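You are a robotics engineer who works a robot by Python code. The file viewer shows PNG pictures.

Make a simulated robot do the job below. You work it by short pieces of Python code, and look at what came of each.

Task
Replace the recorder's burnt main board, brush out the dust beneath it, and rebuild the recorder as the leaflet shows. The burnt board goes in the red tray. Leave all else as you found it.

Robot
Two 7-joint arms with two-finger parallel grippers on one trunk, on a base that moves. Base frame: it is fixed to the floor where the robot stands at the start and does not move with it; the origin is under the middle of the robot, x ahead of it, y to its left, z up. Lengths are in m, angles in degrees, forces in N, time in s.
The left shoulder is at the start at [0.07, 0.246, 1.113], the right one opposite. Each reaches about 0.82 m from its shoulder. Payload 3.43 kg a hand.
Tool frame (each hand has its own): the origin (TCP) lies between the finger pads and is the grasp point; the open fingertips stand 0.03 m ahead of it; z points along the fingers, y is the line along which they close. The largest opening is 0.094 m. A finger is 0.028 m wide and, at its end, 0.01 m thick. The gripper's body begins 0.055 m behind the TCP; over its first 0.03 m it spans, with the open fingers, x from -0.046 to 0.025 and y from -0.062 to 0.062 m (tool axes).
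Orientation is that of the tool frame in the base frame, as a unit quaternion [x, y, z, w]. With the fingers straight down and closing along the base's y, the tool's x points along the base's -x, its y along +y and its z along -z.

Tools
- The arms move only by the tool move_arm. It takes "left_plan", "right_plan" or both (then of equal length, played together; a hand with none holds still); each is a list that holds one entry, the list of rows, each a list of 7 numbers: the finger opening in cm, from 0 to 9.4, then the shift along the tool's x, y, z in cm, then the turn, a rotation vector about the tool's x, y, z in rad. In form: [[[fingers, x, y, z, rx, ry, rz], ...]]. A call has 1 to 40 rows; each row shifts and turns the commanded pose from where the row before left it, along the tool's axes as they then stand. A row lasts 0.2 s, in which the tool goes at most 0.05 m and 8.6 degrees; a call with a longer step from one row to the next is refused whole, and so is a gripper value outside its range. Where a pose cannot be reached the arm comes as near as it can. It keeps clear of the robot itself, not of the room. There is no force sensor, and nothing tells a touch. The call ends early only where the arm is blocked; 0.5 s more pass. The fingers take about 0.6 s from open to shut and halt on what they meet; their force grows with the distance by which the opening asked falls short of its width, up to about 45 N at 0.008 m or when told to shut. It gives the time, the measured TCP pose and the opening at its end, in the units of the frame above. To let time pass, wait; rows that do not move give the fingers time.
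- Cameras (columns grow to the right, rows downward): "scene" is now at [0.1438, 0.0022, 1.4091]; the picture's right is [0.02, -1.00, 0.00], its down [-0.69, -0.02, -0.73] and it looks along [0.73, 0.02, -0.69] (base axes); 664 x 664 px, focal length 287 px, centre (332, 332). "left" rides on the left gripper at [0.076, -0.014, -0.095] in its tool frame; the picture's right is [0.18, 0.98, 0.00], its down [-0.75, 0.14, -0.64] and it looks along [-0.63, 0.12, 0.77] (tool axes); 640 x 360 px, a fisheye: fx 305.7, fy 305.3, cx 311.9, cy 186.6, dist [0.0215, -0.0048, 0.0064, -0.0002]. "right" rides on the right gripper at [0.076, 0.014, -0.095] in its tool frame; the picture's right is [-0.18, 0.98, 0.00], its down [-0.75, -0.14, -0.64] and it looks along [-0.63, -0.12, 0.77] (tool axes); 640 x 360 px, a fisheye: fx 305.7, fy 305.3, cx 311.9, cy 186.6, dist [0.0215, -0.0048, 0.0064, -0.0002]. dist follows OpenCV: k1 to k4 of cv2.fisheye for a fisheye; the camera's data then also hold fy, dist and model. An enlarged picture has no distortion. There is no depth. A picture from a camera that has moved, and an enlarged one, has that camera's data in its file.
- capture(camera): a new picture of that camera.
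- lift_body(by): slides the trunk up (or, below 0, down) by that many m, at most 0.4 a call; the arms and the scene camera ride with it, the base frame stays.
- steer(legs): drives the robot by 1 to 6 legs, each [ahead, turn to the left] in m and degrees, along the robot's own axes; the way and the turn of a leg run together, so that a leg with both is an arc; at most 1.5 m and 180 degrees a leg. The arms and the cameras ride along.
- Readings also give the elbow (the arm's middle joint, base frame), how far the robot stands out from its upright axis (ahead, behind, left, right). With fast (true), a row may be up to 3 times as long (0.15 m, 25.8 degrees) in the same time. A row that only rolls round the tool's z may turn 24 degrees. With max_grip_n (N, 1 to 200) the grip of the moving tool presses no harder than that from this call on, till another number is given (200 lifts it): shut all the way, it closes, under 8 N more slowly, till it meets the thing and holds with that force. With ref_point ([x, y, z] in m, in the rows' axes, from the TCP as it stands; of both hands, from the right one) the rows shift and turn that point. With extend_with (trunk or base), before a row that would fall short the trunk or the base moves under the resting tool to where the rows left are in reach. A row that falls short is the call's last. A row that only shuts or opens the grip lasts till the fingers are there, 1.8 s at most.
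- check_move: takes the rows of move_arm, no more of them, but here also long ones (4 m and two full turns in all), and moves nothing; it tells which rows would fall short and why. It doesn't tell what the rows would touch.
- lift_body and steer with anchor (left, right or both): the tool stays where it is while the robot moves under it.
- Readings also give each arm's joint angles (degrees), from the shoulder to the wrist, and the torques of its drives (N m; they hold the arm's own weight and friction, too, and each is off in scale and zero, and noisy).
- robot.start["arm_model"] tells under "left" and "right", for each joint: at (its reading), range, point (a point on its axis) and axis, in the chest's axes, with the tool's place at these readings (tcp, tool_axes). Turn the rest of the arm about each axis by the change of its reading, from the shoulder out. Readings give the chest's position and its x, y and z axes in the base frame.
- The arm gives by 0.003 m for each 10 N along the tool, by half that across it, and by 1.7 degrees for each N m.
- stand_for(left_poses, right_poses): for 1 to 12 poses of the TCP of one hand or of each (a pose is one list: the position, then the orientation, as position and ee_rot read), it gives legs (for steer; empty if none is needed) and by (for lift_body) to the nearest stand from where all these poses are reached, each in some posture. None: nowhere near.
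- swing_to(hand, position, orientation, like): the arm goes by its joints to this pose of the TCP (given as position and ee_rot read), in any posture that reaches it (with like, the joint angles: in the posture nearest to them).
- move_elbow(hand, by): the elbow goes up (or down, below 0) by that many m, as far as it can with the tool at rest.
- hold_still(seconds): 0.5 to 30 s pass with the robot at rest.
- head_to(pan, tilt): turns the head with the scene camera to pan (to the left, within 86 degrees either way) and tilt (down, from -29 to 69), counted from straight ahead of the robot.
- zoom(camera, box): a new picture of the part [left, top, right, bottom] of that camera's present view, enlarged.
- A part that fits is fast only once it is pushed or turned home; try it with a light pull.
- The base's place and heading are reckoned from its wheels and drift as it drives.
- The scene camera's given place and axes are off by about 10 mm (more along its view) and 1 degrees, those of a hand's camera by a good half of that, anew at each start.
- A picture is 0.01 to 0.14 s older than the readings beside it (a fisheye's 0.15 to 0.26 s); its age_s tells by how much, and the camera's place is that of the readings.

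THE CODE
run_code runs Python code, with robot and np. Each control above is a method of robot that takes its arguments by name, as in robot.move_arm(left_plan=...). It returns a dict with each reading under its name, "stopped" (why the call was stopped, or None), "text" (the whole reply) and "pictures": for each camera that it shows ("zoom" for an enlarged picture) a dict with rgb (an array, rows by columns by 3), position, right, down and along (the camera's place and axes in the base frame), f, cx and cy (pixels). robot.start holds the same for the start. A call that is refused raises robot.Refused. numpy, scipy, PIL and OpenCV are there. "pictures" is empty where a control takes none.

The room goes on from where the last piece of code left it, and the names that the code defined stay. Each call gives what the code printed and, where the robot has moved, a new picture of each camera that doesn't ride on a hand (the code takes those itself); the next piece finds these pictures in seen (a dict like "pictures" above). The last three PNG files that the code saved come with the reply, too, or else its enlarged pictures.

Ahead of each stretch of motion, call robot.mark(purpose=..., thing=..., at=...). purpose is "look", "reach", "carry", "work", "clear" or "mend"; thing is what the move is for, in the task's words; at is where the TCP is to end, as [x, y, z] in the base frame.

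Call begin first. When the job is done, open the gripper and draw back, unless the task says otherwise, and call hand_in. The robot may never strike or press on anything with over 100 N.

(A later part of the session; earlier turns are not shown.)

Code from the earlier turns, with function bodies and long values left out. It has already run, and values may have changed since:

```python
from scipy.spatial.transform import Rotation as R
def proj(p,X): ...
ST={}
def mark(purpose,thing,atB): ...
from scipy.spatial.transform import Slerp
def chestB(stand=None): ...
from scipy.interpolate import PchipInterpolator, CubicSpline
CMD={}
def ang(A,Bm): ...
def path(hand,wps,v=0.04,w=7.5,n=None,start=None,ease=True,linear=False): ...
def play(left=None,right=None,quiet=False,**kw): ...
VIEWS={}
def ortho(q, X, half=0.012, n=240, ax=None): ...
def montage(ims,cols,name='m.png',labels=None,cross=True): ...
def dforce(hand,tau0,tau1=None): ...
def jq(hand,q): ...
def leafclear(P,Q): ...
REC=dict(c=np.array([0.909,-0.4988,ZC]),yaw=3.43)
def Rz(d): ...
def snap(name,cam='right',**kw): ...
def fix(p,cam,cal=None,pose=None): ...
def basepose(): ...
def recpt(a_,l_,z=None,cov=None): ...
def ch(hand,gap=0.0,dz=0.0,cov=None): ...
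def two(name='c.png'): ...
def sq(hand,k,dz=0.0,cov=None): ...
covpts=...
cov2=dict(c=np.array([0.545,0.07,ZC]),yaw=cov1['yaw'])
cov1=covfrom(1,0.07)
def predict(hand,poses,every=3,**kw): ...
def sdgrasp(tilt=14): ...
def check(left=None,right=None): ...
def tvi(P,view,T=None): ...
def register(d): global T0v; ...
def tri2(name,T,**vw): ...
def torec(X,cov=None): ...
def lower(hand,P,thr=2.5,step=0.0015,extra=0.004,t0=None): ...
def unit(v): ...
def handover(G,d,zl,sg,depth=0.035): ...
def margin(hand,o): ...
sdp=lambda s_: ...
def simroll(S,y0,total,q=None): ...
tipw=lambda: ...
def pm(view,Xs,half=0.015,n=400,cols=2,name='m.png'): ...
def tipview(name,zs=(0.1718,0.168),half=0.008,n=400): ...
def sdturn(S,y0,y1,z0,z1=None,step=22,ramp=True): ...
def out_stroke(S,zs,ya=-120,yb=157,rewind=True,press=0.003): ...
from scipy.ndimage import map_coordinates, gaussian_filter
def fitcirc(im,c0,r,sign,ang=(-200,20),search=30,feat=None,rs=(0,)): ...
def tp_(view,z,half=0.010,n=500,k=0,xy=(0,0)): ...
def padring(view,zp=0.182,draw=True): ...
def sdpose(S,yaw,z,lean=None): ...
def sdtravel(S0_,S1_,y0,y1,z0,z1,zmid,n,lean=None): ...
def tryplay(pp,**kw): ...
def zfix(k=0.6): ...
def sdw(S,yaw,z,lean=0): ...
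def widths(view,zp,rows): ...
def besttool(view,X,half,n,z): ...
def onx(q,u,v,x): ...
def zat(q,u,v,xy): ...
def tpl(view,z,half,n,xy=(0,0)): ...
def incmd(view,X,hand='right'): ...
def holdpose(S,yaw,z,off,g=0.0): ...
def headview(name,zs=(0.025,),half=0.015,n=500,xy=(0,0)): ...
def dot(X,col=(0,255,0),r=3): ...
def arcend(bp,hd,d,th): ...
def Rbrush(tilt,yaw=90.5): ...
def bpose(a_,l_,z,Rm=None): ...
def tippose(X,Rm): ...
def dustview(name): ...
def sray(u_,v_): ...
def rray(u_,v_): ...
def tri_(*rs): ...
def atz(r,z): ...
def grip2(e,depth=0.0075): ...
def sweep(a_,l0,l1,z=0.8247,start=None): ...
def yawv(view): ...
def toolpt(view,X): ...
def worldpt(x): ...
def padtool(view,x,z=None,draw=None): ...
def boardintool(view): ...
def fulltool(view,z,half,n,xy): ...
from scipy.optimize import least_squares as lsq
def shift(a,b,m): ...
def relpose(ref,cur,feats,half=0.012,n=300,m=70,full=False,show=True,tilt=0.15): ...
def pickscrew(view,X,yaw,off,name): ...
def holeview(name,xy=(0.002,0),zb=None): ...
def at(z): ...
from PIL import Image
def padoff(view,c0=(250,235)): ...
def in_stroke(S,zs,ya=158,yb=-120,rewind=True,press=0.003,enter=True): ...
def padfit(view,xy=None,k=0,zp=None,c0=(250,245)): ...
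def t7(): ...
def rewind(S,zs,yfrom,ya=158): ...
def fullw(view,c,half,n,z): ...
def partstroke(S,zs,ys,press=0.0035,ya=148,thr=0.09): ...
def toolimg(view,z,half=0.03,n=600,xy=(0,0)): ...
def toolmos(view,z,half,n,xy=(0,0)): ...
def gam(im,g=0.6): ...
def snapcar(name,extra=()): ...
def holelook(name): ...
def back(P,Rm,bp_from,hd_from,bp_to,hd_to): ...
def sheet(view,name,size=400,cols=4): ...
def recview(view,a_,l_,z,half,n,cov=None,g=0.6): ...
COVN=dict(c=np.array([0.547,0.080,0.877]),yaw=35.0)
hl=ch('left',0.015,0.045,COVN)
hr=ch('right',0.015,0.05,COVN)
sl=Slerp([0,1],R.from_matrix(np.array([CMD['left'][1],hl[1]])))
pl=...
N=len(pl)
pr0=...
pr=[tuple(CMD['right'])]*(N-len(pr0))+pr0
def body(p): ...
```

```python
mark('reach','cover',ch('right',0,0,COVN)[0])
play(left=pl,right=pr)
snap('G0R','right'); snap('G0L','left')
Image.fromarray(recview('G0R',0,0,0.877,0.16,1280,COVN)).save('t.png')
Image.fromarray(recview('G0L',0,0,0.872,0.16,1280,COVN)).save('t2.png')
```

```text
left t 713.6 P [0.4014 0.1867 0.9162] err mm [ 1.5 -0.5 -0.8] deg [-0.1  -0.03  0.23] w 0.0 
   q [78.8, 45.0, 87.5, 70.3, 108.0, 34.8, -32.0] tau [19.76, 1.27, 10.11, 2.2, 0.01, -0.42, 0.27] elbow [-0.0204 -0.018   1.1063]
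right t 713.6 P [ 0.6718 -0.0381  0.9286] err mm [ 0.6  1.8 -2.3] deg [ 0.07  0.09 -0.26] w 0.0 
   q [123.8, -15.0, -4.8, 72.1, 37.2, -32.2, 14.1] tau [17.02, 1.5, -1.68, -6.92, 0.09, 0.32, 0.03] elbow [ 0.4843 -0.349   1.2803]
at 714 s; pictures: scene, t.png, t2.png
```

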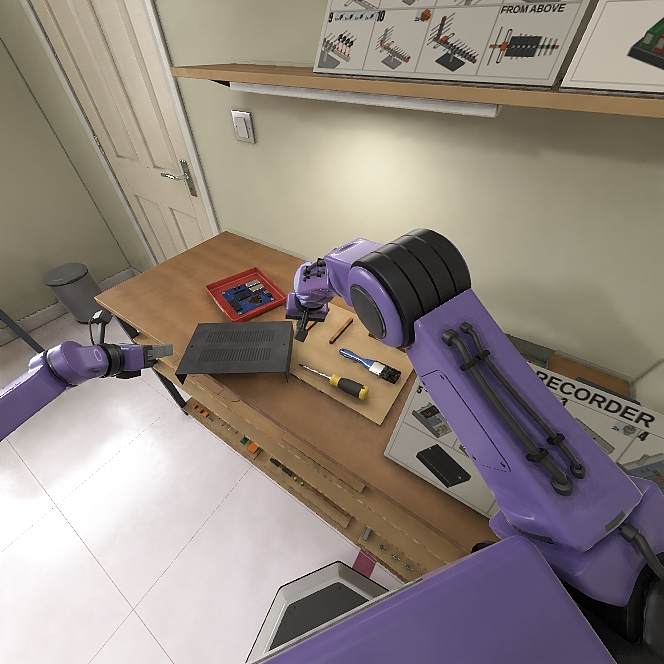

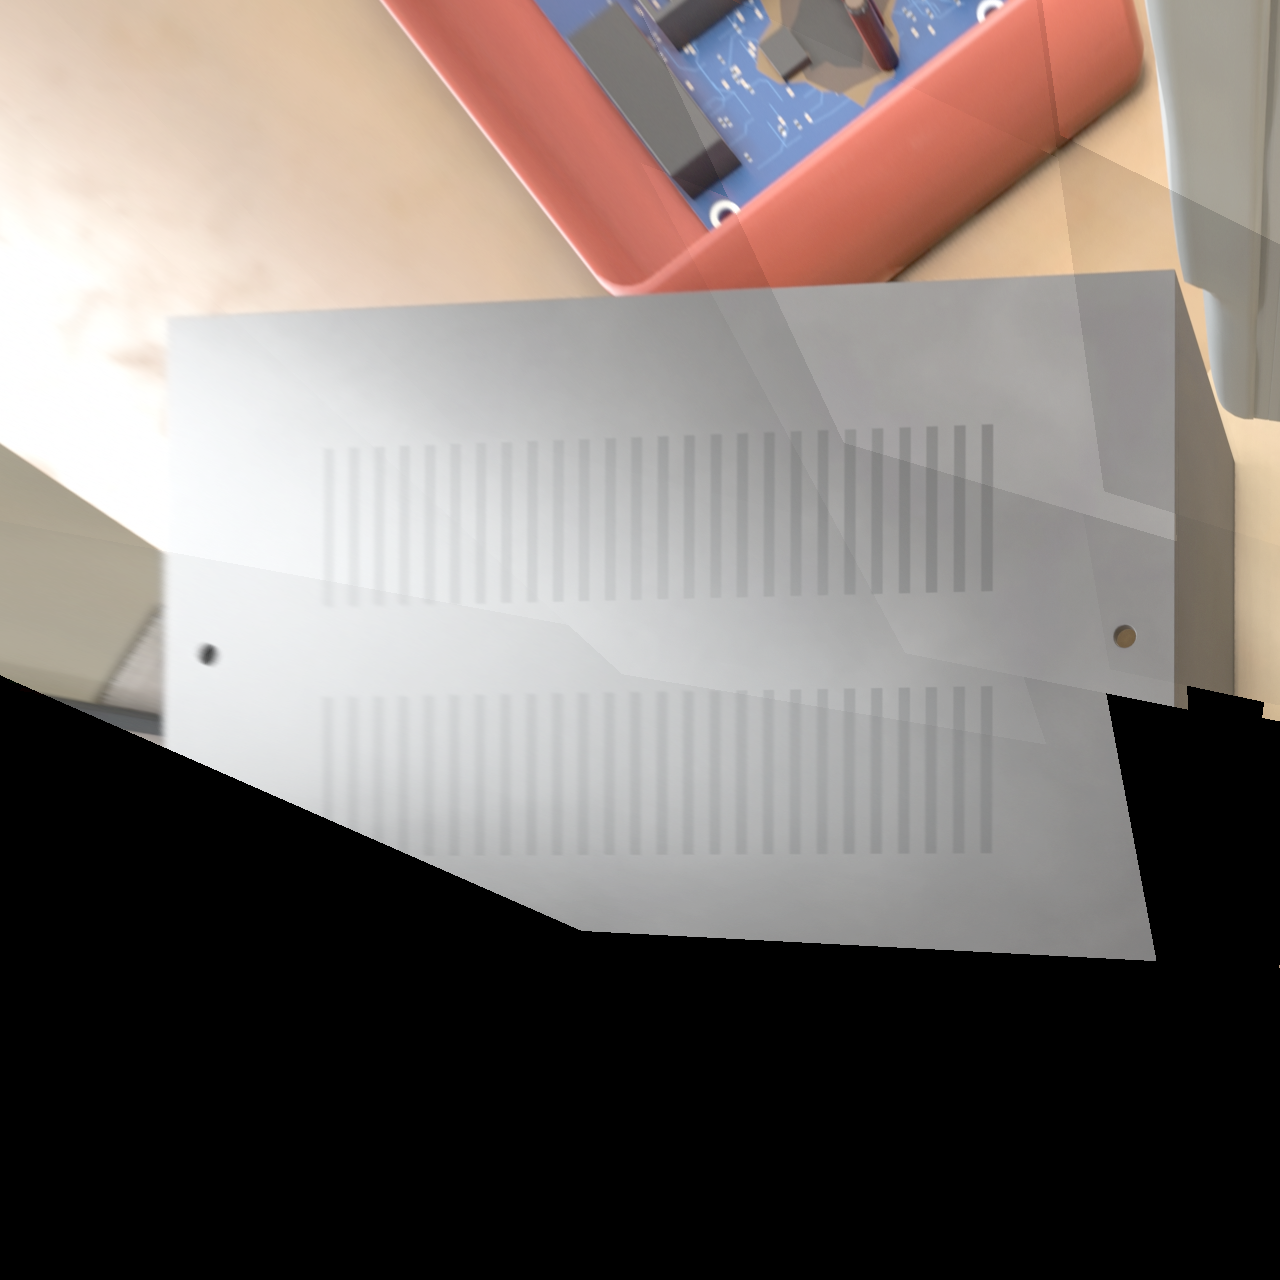

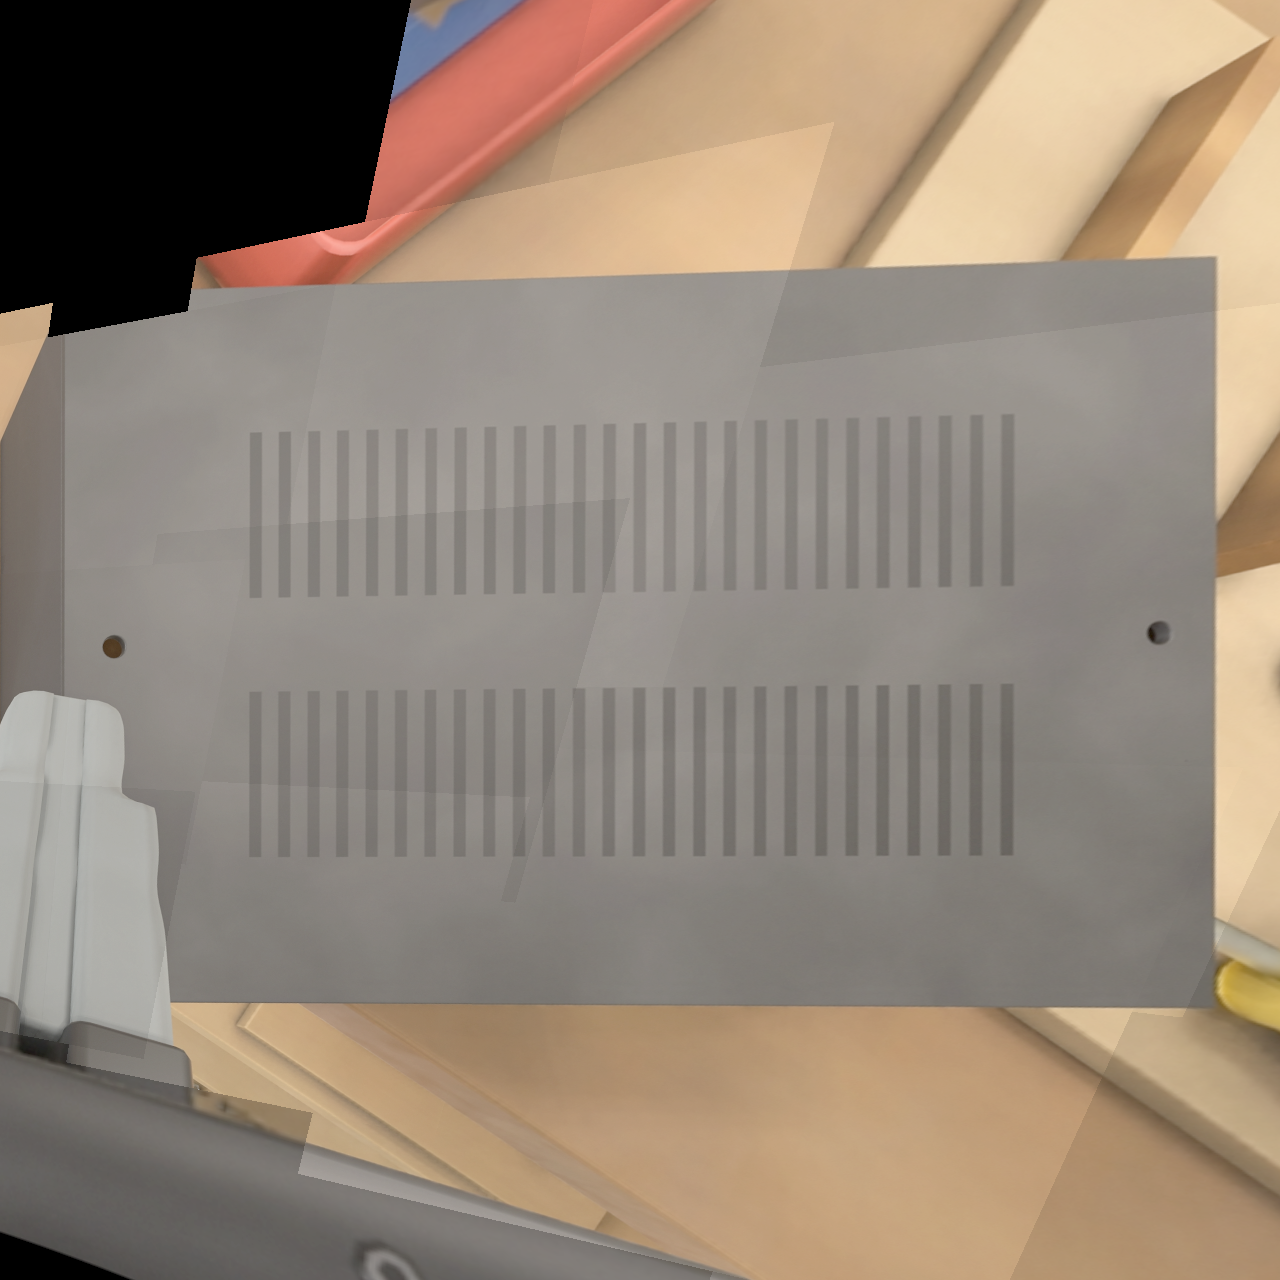

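```python
def rpix(px,py,z,cov,half=0.16,n=1280,a0=0,l0=0):
    k=2*half/n; return recpt(a0+((n-1)/2-py)*k,l0+((n-1)/2-px)*k,z,cov)
def camC(view): return np.array(fix(VIEWS[view]['full'],VIEWS[view]['cam'])['position'])
def Tof(p): return (Rz(p[5])@R.from_euler('xy',p[3:5],degrees=True).as_matrix(),np.array(p[:3]))
def onplane(T,C,X,z=0.0):
    Rm,c=T; c_=Rm.T@(C-c); x=(np.array(X)-c)@Rm; d=x-c_; t=(z-c_[2])/d[...,2]; return c_+d*t[...,None]
def mp(v): 
    va0,va1,vl,ha,hl=v
    return dict(hL=(0,0.125),hR=(0,-0.125),RR=(ha,-hl),FR=(-ha,-hl),RL=(ha,hl),a=(va1,vl),b=(va0,vl),c=(va1,-vl),d=(va0,-vl),e=(-va0,vl),f=(-va1,vl),g=(-va0,-vl),h=(-va1,-vl))
oL=dict(hL=(113.5,646.5),hR=(1158.5,632.5),RR=(1216,257),FR=(1215,1007),a=(250,432),b=(250,598),c=(1014,414),d=(1014,586),e=(250,691),f=(250,857),g=(1014,684),h=(1014,855))
oR=dict(hR=(1124.5,636),hL=(208,654),RR=(1175,270),RL=(167,317),c=(993,424),d=(993,591),g=(992,686),h=(992,853),a=(323,448),b=(323,606))
def res(x):
    M=mp(x[12:]); r=[]
    for view,o,z,p in (('G0L',oL,0.872,x[:6]),('G0R',oR,0.877,x[6:12])):
        C=camC(view)
        for k,(px,py) in o.items(): r+=list((onplane(Tof(p),C,rpix(px,py,z,COVN))[:2]-M[k])*1000)
    return r
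s=lsq(res,np.r_[0.547,0.08,0.874,0,0,35,0.547,0.08,0.874,0,0,35,0.012,0.053,0.092,0.091,0.138],x_scale=np.r_[[1e-3]*3+[0.1]*3,[1e-3]*3+[0.1]*3,[1e-3]*5])
print(s.x[:6],s.x[6:12],s.x[12:],np.round(s.fun,2))
PL0,PR0=s.x[:6].copy(),s.x[6:12].copy()
def planeview(view,T,a_,l_,z,half,n,g=0.6):
    V=VIEWS[view]; Rm,c=T; X=c+Rm@np.array([a_,l_,z]); ax=(-Rm[:,1],-Rm[:,0])
    out,G=ortho(fix(V['full'],V['cam']),X,half,n,ax); score=np.zeros((n,n))
    for t in V['tiles']:
        q=fix(t,V['cam']); im,_=ortho(q,X,half,n,ax); uv=proj(q,G.reshape(-1,3)).reshape(n,n,2); m_=t['rgb'].shape[0]
        d=np.minimum(np.minimum(uv[...,0],uv[...,1]),np.minimum(m_-uv[...,0],m_-uv[...,1])); fr=((G-q['position'])@q['along']>0)
        sc=np.where((d>2)&fr,q['f']+np.minimum(d,100)*0.01,0); u_=sc>score; out[u_]=im[u_]; score[u_]=sc[u_]
    return gam(out,g)
im=planeview('G0L',Tof(PL0),0,0,0,0.15,1500)
pr_=im[750-220:750-100].astype(float).mean((0,2)); d=gaussian_filter(np.gradient(pr_),1)
from scipy.signal import find_peaks
a1,_=find_peaks(-d,height=1.2,distance=20); a2,_=find_peaks(d,height=1.2,distance=20)
print((749.5-a1)/5,(749.5-a2)/5)
Image.fromarray(im[280:1220]).save('t.png')
```

```text
[ 0.544   0.0836  0.8728 -1.5827 -0.0414 35.0361] [ 0.5457  0.0835  0.8732 -2.0313  0.0319 34.7841] [0.0119 0.0539 0.0914 0.0907 0.1376] [-0.04  0.31  0.08  0.35  0.09 -0.08 -0.12 -0.05 -0.13 -0.1  -0.13 -0.09  0.06  0.   -0.01 -0.03  0.17 -0.09  0.14 -0.09 -0.14 -0.05  0.01 -0.09  0.01 -0.18
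 -0.12 -0.16 -0.18  0.   -0.03 -0.13  0.1   0.14  0.05 -0.05 -0.01  0.11 -0.03 -0.07  0.1   0.28  0.12  0.05]
[ 138.3   91.5   84.3   77.1   70.1   62.9   55.7   48.5   41.3   34.1   26.9   19.9   12.5    5.5   -1.9   -9.1  -16.3  -23.3  -30.7  -37.9  -45.1  -52.3
  -59.5  -66.7  -73.9  -81.1  -88.3 -138.7 -142.9] [ 137.7   88.5   81.3   74.1   67.1   59.9   52.7   45.7   38.5   31.3   23.9   16.9    9.7    2.5   -4.9  -11.9  -19.3  -26.3  -33.5  -40.7  -47.9  -55.3
  -62.5  -69.7  -76.9  -84.1  -91.3 -137.5]
at 714 s; pictures: t.png
```

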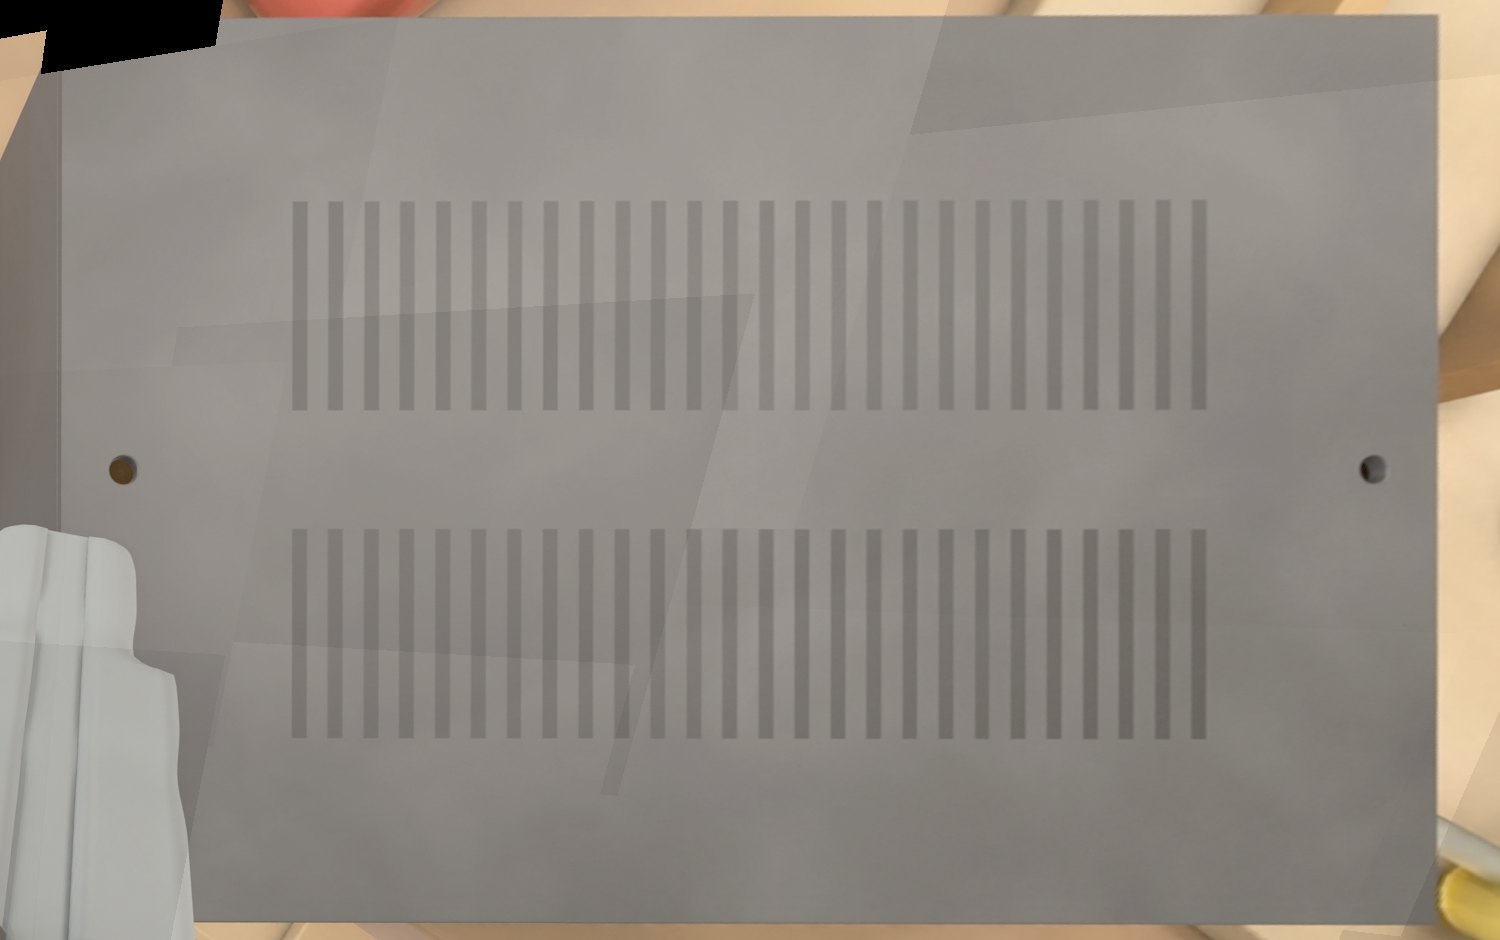

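```python
EDG=[]
for i in range(26):
    l_=-0.09+0.0072*i
    for sa in (1,-1):
        for ac in (0.022,0.044):
            EDG.append(((sa*ac,l_+0.0015),(0,1),0.007)); EDG.append(((sa*ac,l_-0.0015),(0,-1),0.007))
        EDG.append(((sa*0.054,l_),(sa,0),0.0008)); EDG.append(((sa*0.012,l_),(-sa,0),0.0008))
for sl_ in (1,-1):
    for th_ in np.radians(np.arange(0,360,20)):
        EDG.append(((0.0028*np.cos(th_),sl_*0.125+0.0028*np.sin(th_)),(np.cos(th_),np.sin(th_)),0.0002))
def covfit(view,p0,rng=(0.003,0.0015,0.0008),holes=False,quiet=False):
    V=VIEWS[view]; qs=[(fix(t,V['cam']),t['rgb'].astype(float).mean(2)) for t in V['tiles']]+[(fix(V['full'],V['cam']),V['full']['rgb'].astype(float).mean(2))]
    C=camC(view); p=np.array(p0,float); E_=EDG if holes else EDG[:-36]
    for rg in rng:
        Rm,c=Tof(p); obs=[]
        ts=np.arange(-rg-0.0006,rg+0.00061,0.0001)
        cen=c+np.array([[e[0][0],e[0][1],0] for e in E_])@Rm.T
        best=np.full(len(E_),-1); bs=np.zeros(len(E_))
        for j,(q,g) in enumerate(qs):
            uv=np.array(proj(q,cen)).reshape(-1,2); H,W_=g.shape
            m=np.minimum(np.minimum(uv[:,0],uv[:,1]),np.minimum(W_-uv[:,0],H-uv[:,1]))/q['f']
            sc=np.where((m>0.03)&((cen-q['position'])@q['along']>0),m+(q['f']>400)*1.0,0); u_=sc>bs; best[u_]=j; bs[u_]=sc[u_]
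        for e,j in zip(E_,best):
            if j<0: continue
            q,g=qs[j]; (a_,l_),nrm,hw=e; nrm=np.array(nrm,float); tg=np.array([-nrm[1],nrm[0]])
            P2=np.array([a_,l_])+ts[:,None,None]*nrm+np.linspace(-hw,hw,7)[None,:,None]*tg
            X=c+np.concatenate([P2,np.zeros(P2.shape[:2]+(1,))],-1)@Rm.T
            uv=np.array(proj(q,X.reshape(-1,3))).reshape(-1,2)
            I_=map_coordinates(g,[uv[:,1],uv[:,0]],order=1,mode='nearest').reshape(len(ts),7).mean(1)
            d=np.gradient(gaussian_filter(I_,2.5))[6:-6]/max(I_.mean(),1); i=d.argmax()
            if i in (0,len(d)-1) or d[i]<0.006 or d[i]>0.08: continue
            o_=0.5*(d[i-1]-d[i+1])/(d[i-1]-2*d[i]+d[i+1]); t_=ts[6+i]+o_*0.0001
            Xo=c+Rm@np.r_[np.array([a_,l_])+t_*nrm,0]; w=min(1,d[i]/0.02)*(1 if q['f']>400 else 0.3)
            obs.append((Xo,np.array([a_,l_]),nrm,w))
        Xo=np.array([o[0] for o in obs]); M=np.array([o[1] for o in obs]); Nn=np.array([o[2] for o in obs]); w=np.array([o[3] for o in obs])
        f=lambda x: ((onplane(Tof(x),C,Xo)[:,:2]-M)*Nn).sum(1)*1000*w
        s=lsq(f,p,loss='soft_l1',f_scale=0.1,x_scale=[1e-3]*3+[0.1]*3); p=s.x
    if not quiet: print(view,'n',len(obs),'med res',round(np.median(np.abs(s.fun)),3),'pose',np.round(p[:3],4),np.round(p[3:],2))
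    return p
def toolincov(view,p):
    Pv,Rv=VIEWS[view]['full']['_pose']; Rm,c=Tof(p); return Rm.T@(Pv-c),Rm.T@Rv
PL0=covfit('G0L',PL0,rng=(0.001,0.0007)); PR0=covfit('G0R',PR0,rng=(0.001,0.0007))
REF={}
for v,dz in (('cL0',0),('cR0',0),('cL1',0.069),('cR1',0.069),('L1',0),('b1',0)):
    try:
        REF[v]=covfit(v,[0.909,-0.4988,0.877+dz,0,0,3.43],rng=(0.003,0.002,0.001,0.0007))
        t=toolincov(v,REF[v]); print('   tool in cover',np.round(t[0]*1000,1),np.round(t[1][:,2],3),np.round(t[1][:,0],3))
    except Exception as e: print(v,e)
for h in ('left','right'):
    t=ch(h,0,0,dict(c=np.zeros(3),yaw=0)); print(h,'nominal',np.round(t[0]*1000,1),np.round(t[1][:,2],3),np.round(t[1][:,0],3))
montage([planeview(v,Tof(REF[v]),0,0,0,0.15,750) for v in ('cL0','cR0','cL1','cR1')],2,'m.png')
```

```text
G0L n 312 med res 0.046 pose [0.5447 0.0834 0.8721] [-1.74 -0.1  35.01]
G0R n 247 med res 0.019 pose [0.5456 0.0837 0.8728] [-2.09 -0.04 34.87]
cL0 n 286 med res 0.045 pose [ 0.9104 -0.4972  0.8781] [ 0.09 -0.07  2.76]
   tool in cover [-60.1 153.1  -5.5] [ 0.726 -0.314 -0.612] [0.647 0.01  0.762]
cR0 n 219 med res 0.029 pose [ 0.9108 -0.4986  0.8771] [-0.06 -0.05  2.79]
   tool in cover [  33.6 -151.2    3.4] [ 0.367  0.222 -0.903] [-0.926 -0.002 -0.377]
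cL1 n 312 med res 0.039 pose [ 0.9103 -0.4987  0.9464] [-0.08 -0.04  2.82]
   tool in cover [-59.5 153.4  -5.3] [ 0.725 -0.31  -0.615] [0.649 0.008 0.76 ]
cR1 n 250 med res 0.03 pose [ 0.9105 -0.4992  0.9454] [-0.23  0.05  2.71]
   tool in cover [  33.3 -151.5    3.5] [ 0.369  0.225 -0.902] [-0.925 -0.004 -0.38 ]
L1 n 310 med res 0.039 pose [ 0.9091 -0.4987  0.8767] [ 0.21 -0.09  3.4 ]
   tool in cover [-147.6  223.7   80.5] [ 0.718 -0.344 -0.604] [0.645 0.004 0.764]
b1 n 312 med res 0.017 pose [ 0.9083 -0.4991  0.8777] [-0.17 -0.01  3.34]
   tool in cover [  30.9 -166.8   85.9] [ 0.362  0.21  -0.908] [-0.929 -0.002 -0.37 ]
left nominal [-59.1 157.2  -5. ] [ 0.72  -0.342 -0.604] [0.643 0.    0.766]
right nominal [  33.  -154.5    3.9] [ 0.363  0.242 -0.9  ] [-0.927  0.    -0.375]
at 714 s; pictures: m.png
```

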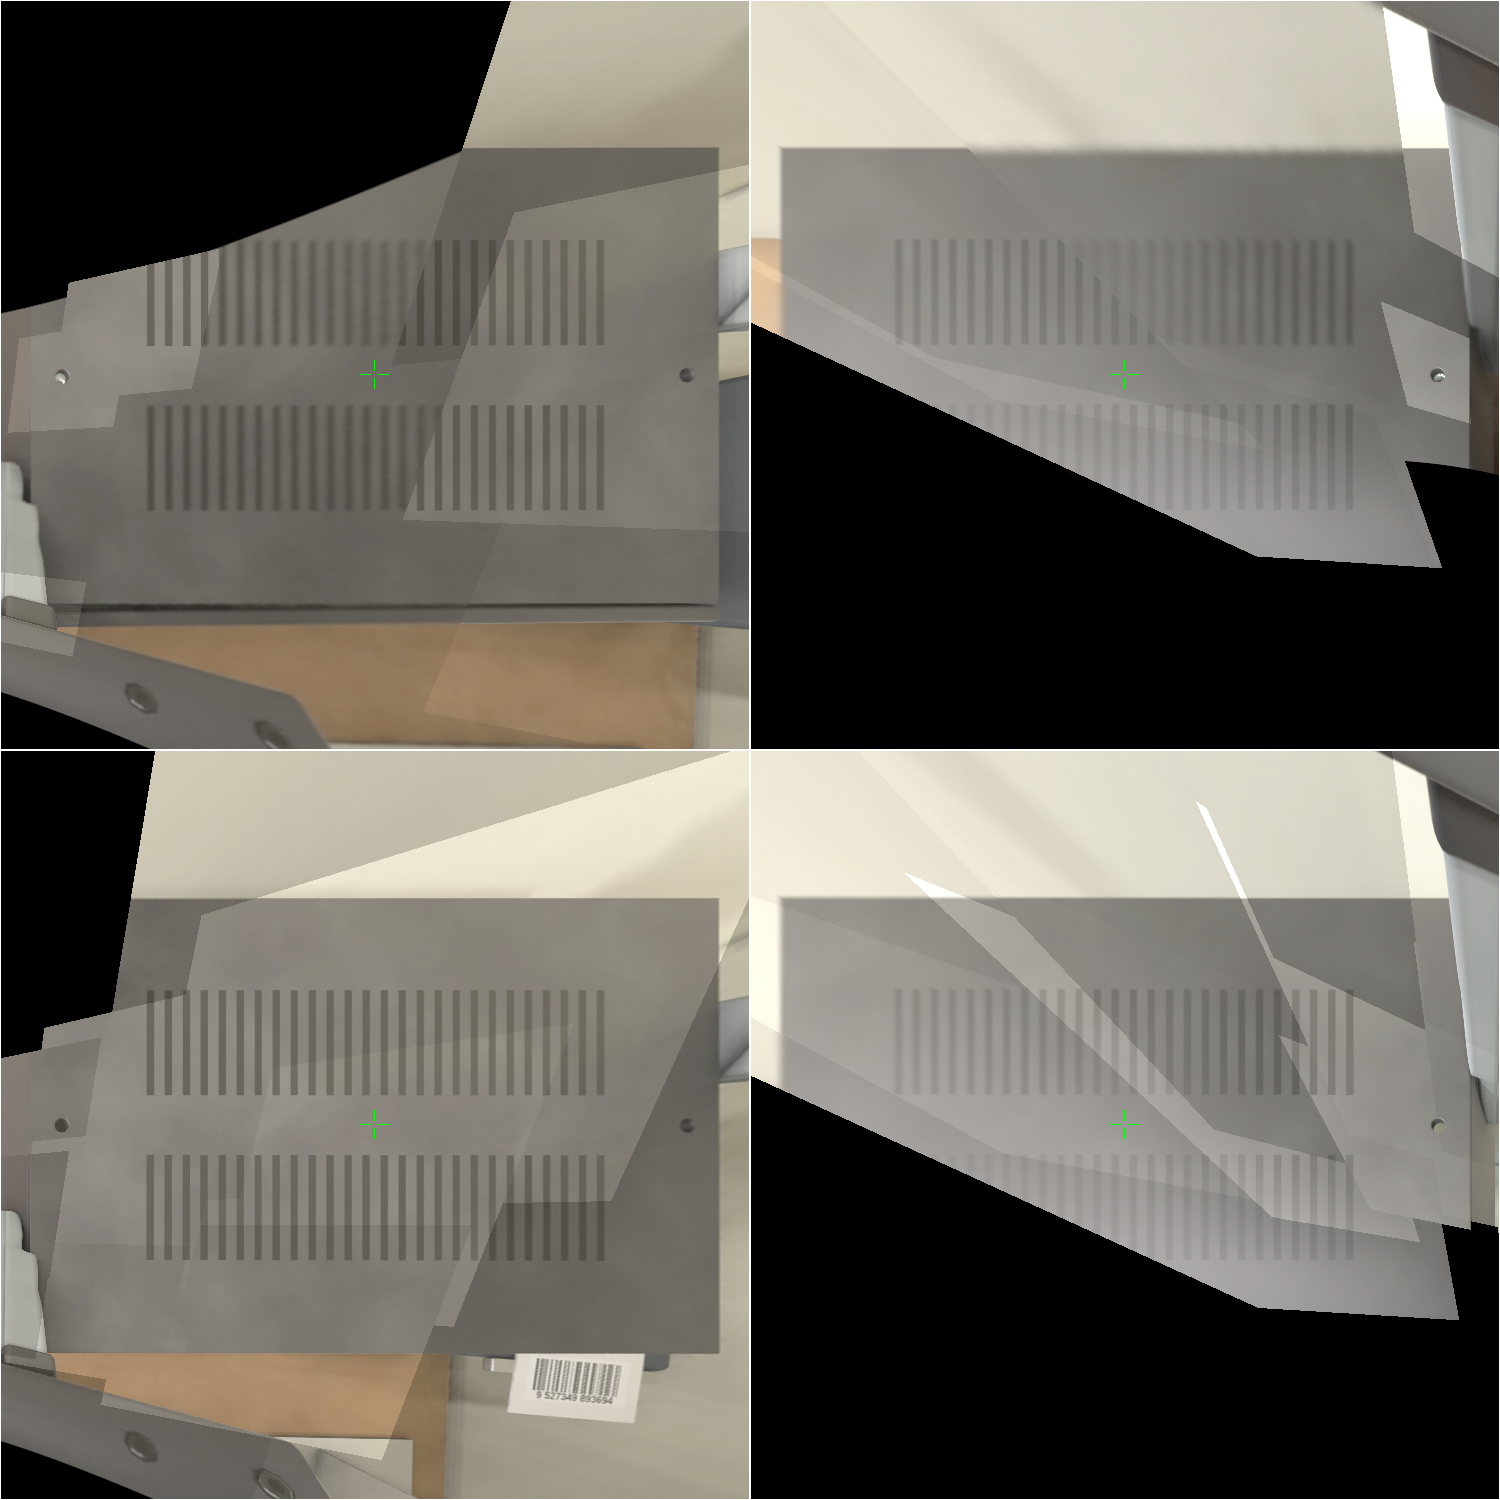

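```python
Z0=dict(c=np.zeros(3),yaw=0)
def Tcmd(view,p):
    Pv,Rv=VIEWS[view]['full']['_pose']; Pc,Rc=VIEWS[view]['cmd']; Rm,c=Tof(p); D=Rc@Rv.T
    return (D@Rm,Pc+D@(c-Pv))
def put(T,pose): return (T[1]+T[0]@pose[0],T[0]@pose[1],0.0)
TL=Tcmd('G0L',PL0); TR=Tcmd('G0R',PR0)
print(TL[1],TR[1],R.from_matrix(TL[0]).as_euler('xyz',degrees=True),R.from_matrix(TR[0]).as_euler('xyz',degrees=True))
Rm_=R.from_matrix([TL[0],TR[0]]).mean().as_matrix()
def hole(T,s): return T[1]+T[0]@np.array([0,s*0.125,0])
TL=(Rm_,hole(TL,1)-Rm_@np.array([0,0.125,0])); TR=(Rm_,hole(TR,-1)-Rm_@np.array([0,-0.125,0])); print(TL[1],TR[1])
TT={'left':TL,'right':TR}
pl={h:path(h,[put(TT[h],ch(h,0.009,0.012,Z0)),put(TT[h],ch(h,0.003,0.0,Z0))],n=5) for h in TT}
for h in TT: pl[h]+=[put(TT[h],sq(h,k,0,Z0)) for k in (0.0,0.25,0.5,0.75,1.0,1.0)]
check(**pl)
tauL0=None
mark('reach','cover',pl['right'][-1][0])
play(left=pl['left'][:5],right=pl['right'][:5])
TAUS={h:list(ST[h+'_joint torques']) for h in TT}
play(left=pl['left'][5:],right=pl['right'][5:])
for h in TT: print(h,np.round(Rz(35).T@dforce(h,TAUS[h]),1))
snap('G1R','right'); snap('G1L','left')
PL1=covfit('G1L',PL0,rng=(0.003,0.002,0.001,0.0007)); PR1=covfit('G1R',PR0,rng=(0.003,0.002,0.001,0.0007))
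for v,p in (('G1L',PL1),('G1R',PR1)):
    t=toolincov(v,p); print('   tool in cover',np.round(t[0]*1000,1),np.round(t[1][:,2],3),np.round(t[1][:,0],3))
two()
```

```text
[0.5437 0.084  0.8731] [0.5457 0.0828 0.8747] [-1.8321 -0.1436 35.2072] [-1.8979 -0.0126 34.5959]
[0.5432 0.0836 0.8732] [0.5451 0.0824 0.8748]
every row is in reach
left t 715.7 P [0.4045 0.1798 0.8641] err mm [ 1.4 -1.2  1.2] deg [ 0.03 -0.27  0.31] w 0.0 
   q [71.4, 41.9, 90.9, 65.5, 112.5, 32.1, -38.8] tau [19.54, 2.12, 9.44, 2.52, -0.03, -0.31, 0.3] elbow [-0.0115 -0.0237  1.0747]
right t 715.7 P [ 0.6625 -0.0274  0.8821] err mm [ 0.3  0.3 -1.7] deg [-0.02 -0.24  0.04] w 0.0 
   q [116.7, -15.8, -3.6, 67.1, 27.7, -28.8, 21.7] tau [18.05, 0.86, -1.31, -6.61, 0.11, 0.4, 0.0] elbow [ 0.488  -0.3346  1.2489]
left t 717.3 P [0.4085 0.1745 0.8628] err mm [-5.9  7.  -0.7] deg [ 1.11 -0.21  0.32] w 0.0 
   q [72.5, 42.2, 88.6, 67.8, 110.2, 29.0, -33.3] tau [20.37, -10.75, 11.82, 11.55, 1.01, 0.44, 0.27] elbow [-0.0099 -0.0253  1.0813]
right t 717.3 P [ 0.6607 -0.0204  0.8819] err mm [ 7.1 -3.2 -1.5] deg [ 1.37 -0.59  0.15] w 0.0 
   q [115.4, -16.4, -3.4, 64.6, 23.0, -30.1, 27.6] tau [18.66, -7.68, 8.27, -9.51, 1.76, 1.1, -0.02] elbow [ 0.4865 -0.331   1.2437]
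left [  6.  -17.8   1.7]
right [-6.2 18.6  0.7]
G1L n 312 med res 0.04 pose [0.5456 0.084  0.8718] [-1.62 -0.02 35.53]
G1R n 200 med res 0.022 pose [0.5458 0.0839 0.872 ] [-2.   -0.15 35.6 ]
   tool in cover [-58.3 154.2  -4.3] [ 0.72  -0.334 -0.609] [ 0.643 -0.01   0.765]
   tool in cover [  32.5 -151.5    4.8] [ 0.376  0.217 -0.901] [-0.924  0.017 -0.382]
at 717 s; pictures: scene, c.png
```

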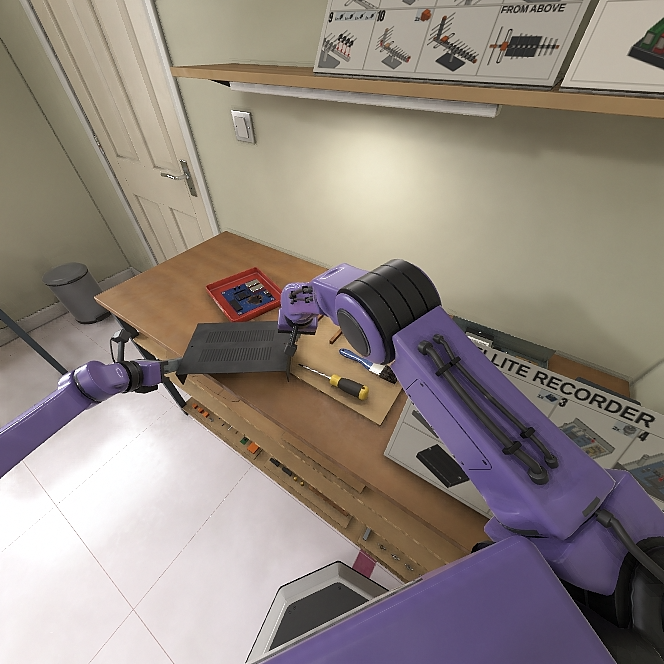

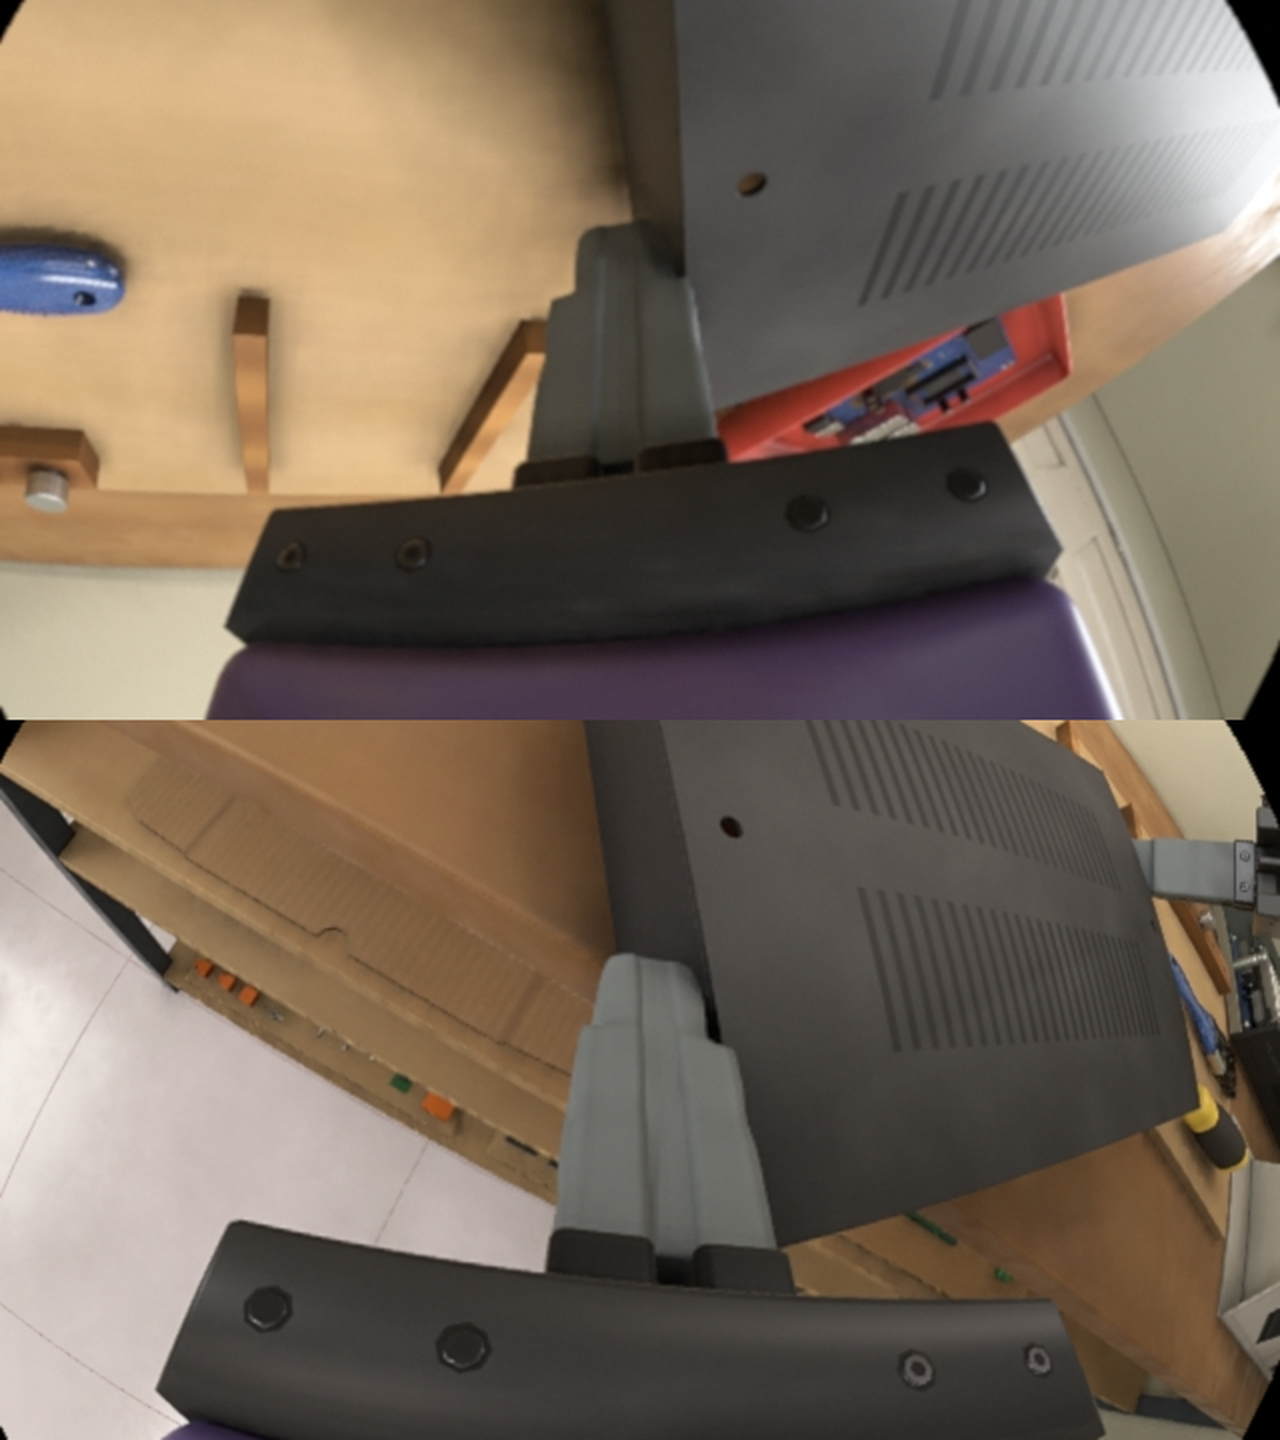

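```python
def meanp(a,b): return 0.5*(np.array(a)+np.array(b))
CP=meanp(PL1,PR1); T0=Tof(CP)
HREL={h:(T0[0].T@(CMD[h][0]-T0[1]),T0[0].T@CMD[h][1]) for h in ('left','right')}
def hands(p): 
    T=Tof(p); return {h:put(T,HREL[h]) for h in HREL}
def covpath(ps,n,ease=True):
    ps=np.array([CP]+[np.array(p,float) for p in ps]); d=np.maximum(np.linalg.norm(np.diff(ps[:,:3],axis=0),axis=1),1e-4); s=np.r_[0,np.cumsum(d)]
    f=PchipInterpolator(s,ps); wt=np.ones(n)
    if ease and n>3: wt[0]=wt[-1]=0.4
    if ease and n>7: wt[1]=wt[-2]=0.8
    t=np.cumsum(wt)/wt.sum()*s[-1]; H=[hands(p) for p in f(np.minimum(t,s[-1]))]
    return {h:[x[h] for x in H] for h in HREL}
def covmove(ps,n,quiet=False,ease=True):
    global CP
    pl=covpath(ps,n,ease); r=play(quiet=quiet,**pl); CP=np.array(ps[-1],float); return r
def covlook(tag,rng=(0.003,0.002,0.001,0.0007)):
    out=[]
    for cam,sfx in (('left','L'),('right','R')):
        snap(tag+sfx,cam); Pv,Rv=VIEWS[tag+sfx]['full']['_pose']; tp,tR=TIC[cam]
        Rm=Rv@tR.T; c=Pv-Rm@tp; e=R.from_matrix(Rm).as_euler('xyz',degrees=True)
        p=covfit(tag+sfx,np.r_[c,e],rng=rng); t=toolincov(tag+sfx,p); print('   tool in cover',np.round(t[0]*1000,1),np.round(t[1][:,2],3),np.round(t[1][:,0],3)); TIC[cam]=t; out.append(p); COVP[tag+sfx]=p
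    return out
COVP={}; TIC={'left':toolincov('G1L',PL1),'right':toolincov('G1R',PR1)}
mark('carry','cover',sq('right',1,0,dict(c=np.array([0.911,-0.4945,0.877]),yaw=3.5))[0])
covmove([[CP[0],CP[1],0.905,0,0,CP[5]]],4)
a_,b_=covlook('G2')
```

```text
left t 718.5 P [0.4078 0.1745 0.9007] err mm [-6.5  6.9 -0.6] deg [ 1.12 -0.24  0.12] w 0.0 
   q [78.8, 44.4, 84.8, 72.3, 105.3, 30.5, -26.1] tau [20.37, -10.78, 13.22, 10.74, 1.17, -0.07, 0.22] elbow [-0.0176 -0.0176  1.1037]
right t 718.5 P [ 0.662  -0.0199  0.9083] err mm [ 8.2 -2.5 -3.6] deg [ 1.49 -0.5  -0.18] w 0.0 
   q [119.6, -14.9, -1.4, 67.2, 23.5, -30.9, 26.5] tau [18.96, -5.85, 8.71, -10.46, 1.87, 1.09, 0.02] elbow [ 0.4871 -0.3406  1.264 ]
G2L n 312 med res 0.04 pose [0.5452 0.084  0.9048] [ 0.05  0.07 35.66]
   tool in cover [-58.2 154.3  -4.3] [ 0.718 -0.334 -0.61 ] [ 0.645 -0.01   0.764]
G2R n 187 med res 0.023 pose [0.5457 0.084  0.9045] [-0.09  0.13 35.53]
   tool in cover [  32.5 -151.4    4.9] [ 0.378  0.213 -0.901] [-0.923  0.009 -0.385]
at 718 s; pictures: scene, 2029_zoom.png, 2030_zoom.png, 2031_zoom.png
```

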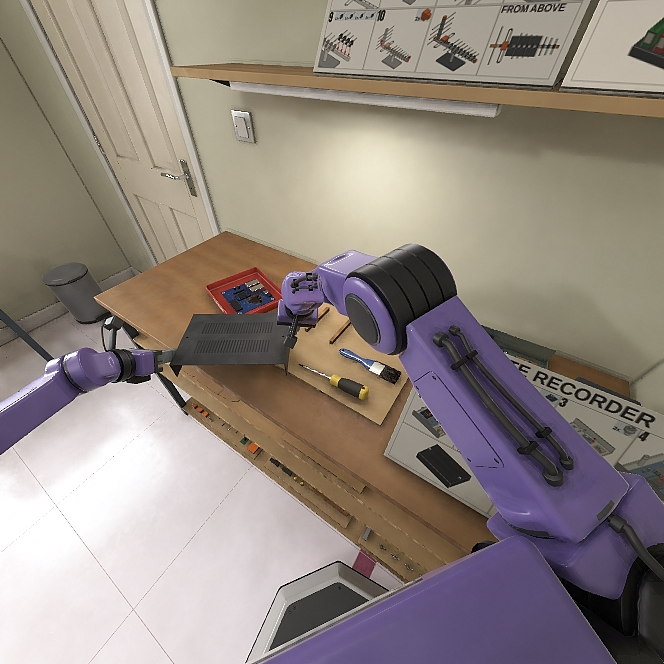

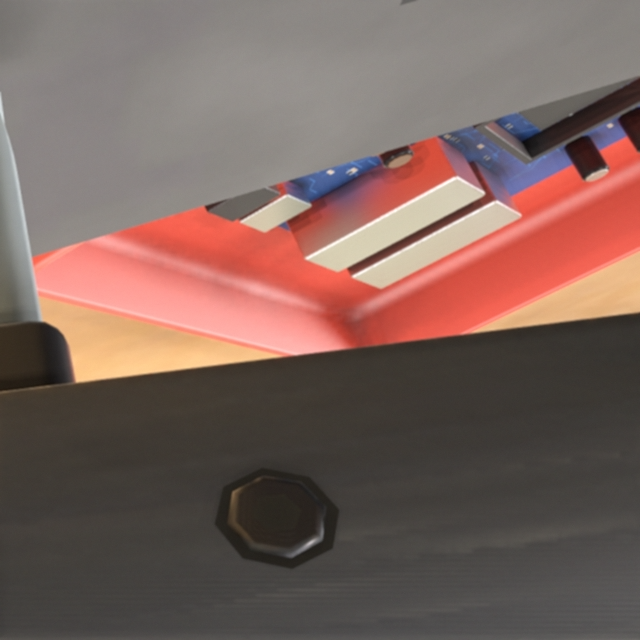

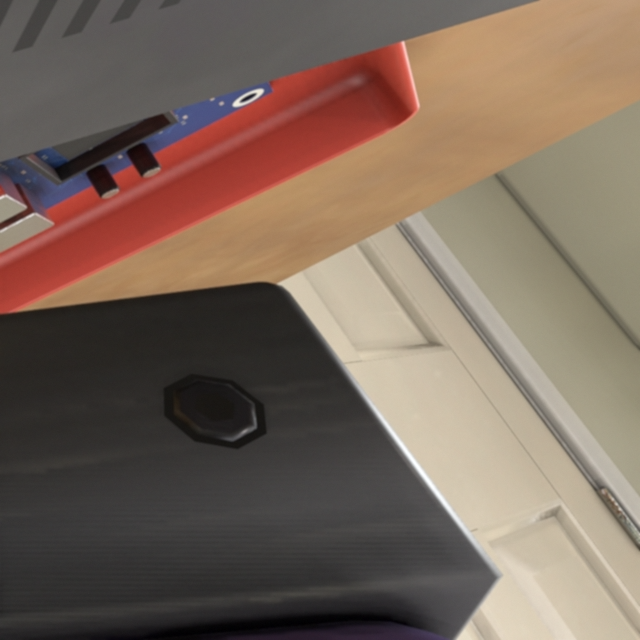

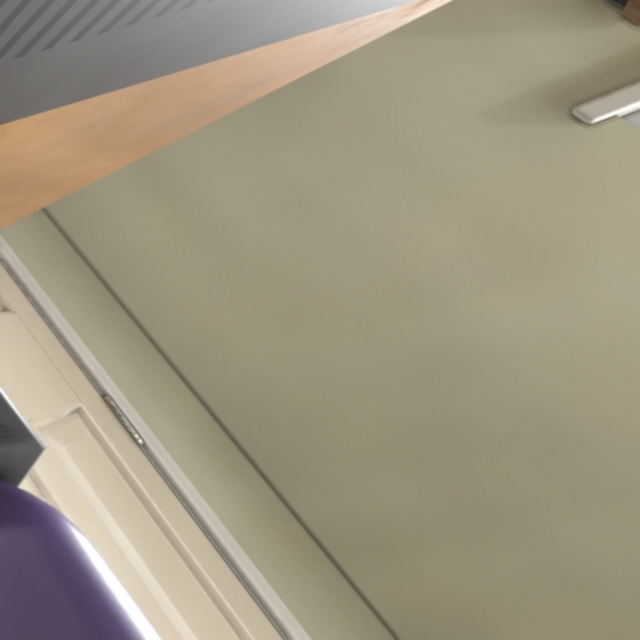

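```python
bp,hd=basepose(); TURN=22.2-hd
RECN=np.array([0.911,-0.4945])
tg=bp[:2]+Rz(-TURN)[:2,:2]@(RECN-bp[:2]); print(tg,3.5-TURN)
ps=[[CP[0]+0.012,CP[1]-0.009,0.932,0,0,CP[5]],[CP[0]+0.07,CP[1]-0.05,0.947,0,0,CP[5]],[tg[0],tg[1],0.947,0,0,3.5-TURN]]
pl=covpath(ps,16)
qs={}
for h in pl:
    o=predict(h,pl[h],every=5); qs[h]=o[-1][0]
check(**pl)
def turnclear(qs):
    for h in qs:
        out=[]
        for s_ in np.linspace(0,1,9):
            c,Rc=chestB((bp[0],bp[1],hd+TURN*s_,1.15)); p,r_,pts,J=jq(h,qs[h]); pts=[c+Rc@x for x in pts]
            out.append(round(min(leafclear(pts[3],pts[5]),leafclear(pts[1],pts[3]),leafclear(pts[5],c+Rc@p)),3))
        print(h,out,'elbow',np.round(pts[3],3),'wrist',np.round(pts[5],3))
turnclear(qs)
print('before'); turnclear({'right':np.array([113,21,-8,58,36,-41,-14.]),'left':np.array([82,1,71,50,77,21,27.])})
```

```text
[ 0.7886 -0.0943] 35.7
0 [ 80.  44.  85.  73. 105.  31. -25.] elbow [-0.017 -0.018  1.108] wrist [0.268 0.141 1.026] leaf 0.607 shelf 0.665 err 0.0
5 [89. 34. 77. 75. 93. 27. -0.] elbow [ 0.035 -0.017  1.138] wrist [0.344 0.086 1.058] leaf 0.535 shelf 0.583 err 0.0
10 [91. 18. 72. 68. 82. 25. 21.] elbow [ 0.115 -0.039  1.147] wrist [0.433 0.021 1.058] leaf 0.44 shelf 0.511 err 0.0
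15 [89.  1. 72. 54. 80. 27. 26.] elbow [ 0.185 -0.083  1.139] wrist [ 0.508 -0.036  1.058] leaf 0.361 shelf 0.455 err 0.0
0 [121. -14.   0.  68.  24. -31.  25.] elbow [ 0.492 -0.346  1.272] wrist [ 0.626 -0.096  1.092] leaf 0.222 shelf 0.336 err 0.0
5 [126.  -2.  -0.  73.  22. -34.  16.] elbow [ 0.537 -0.386  1.299] wrist [ 0.703 -0.151  1.125] leaf 0.176 shelf 0.268 err 0.0
10 [125.  12.  -2.  70.  20. -37.   6.] elbow [ 0.591 -0.428  1.291] wrist [ 0.792 -0.216  1.125] leaf 0.13 shelf 0.221 err 0.0
15 [122.  22.  -2.  60.  20. -45.   0.] elbow [ 0.629 -0.462  1.268] wrist [ 0.867 -0.273  1.125] leaf 0.128 shelf 0.195 err 0.0
every row is in reach
left [np.float64(0.349), np.float64(0.315), np.float64(0.28), np.float64(0.246), np.float64(0.211), np.float64(0.177), np.float64(0.143), np.float64(0.109), np.float64(0.076)] elbow [ 0.405 -0.162  1.138] wrist [ 0.703 -0.293  1.057]
right [np.float64(0.127), np.float64(0.131), np.float64(0.134), np.float64(0.135), np.float64(0.134), np.float64(0.133), np.float64(0.13), np.float64(0.126), np.float64(0.121)] elbow [ 0.581 -0.719  1.266] wrist [ 0.883 -0.684  1.124]
before
right [np.float64(0.086), np.float64(0.091), np.float64(0.093), np.float64(0.094), np.float64(0.093), np.float64(0.091), np.float64(0.087), np.float64(0.082), np.float64(0.075)] elbow [ 0.595 -0.71   1.228] wrist [ 0.881 -0.709  1.053]
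left [np.float64(0.351), np.float64(0.319), np.float64(0.287), np.float64(0.254), np.float64(0.222), np.float64(0.19), np.float64(0.157), np.float64(0.126), np.float64(0.096)] elbow [ 0.402 -0.165  1.1  ] wrist [ 0.696 -0.283  0.99 ]
at 718 s; pictures: scene
```

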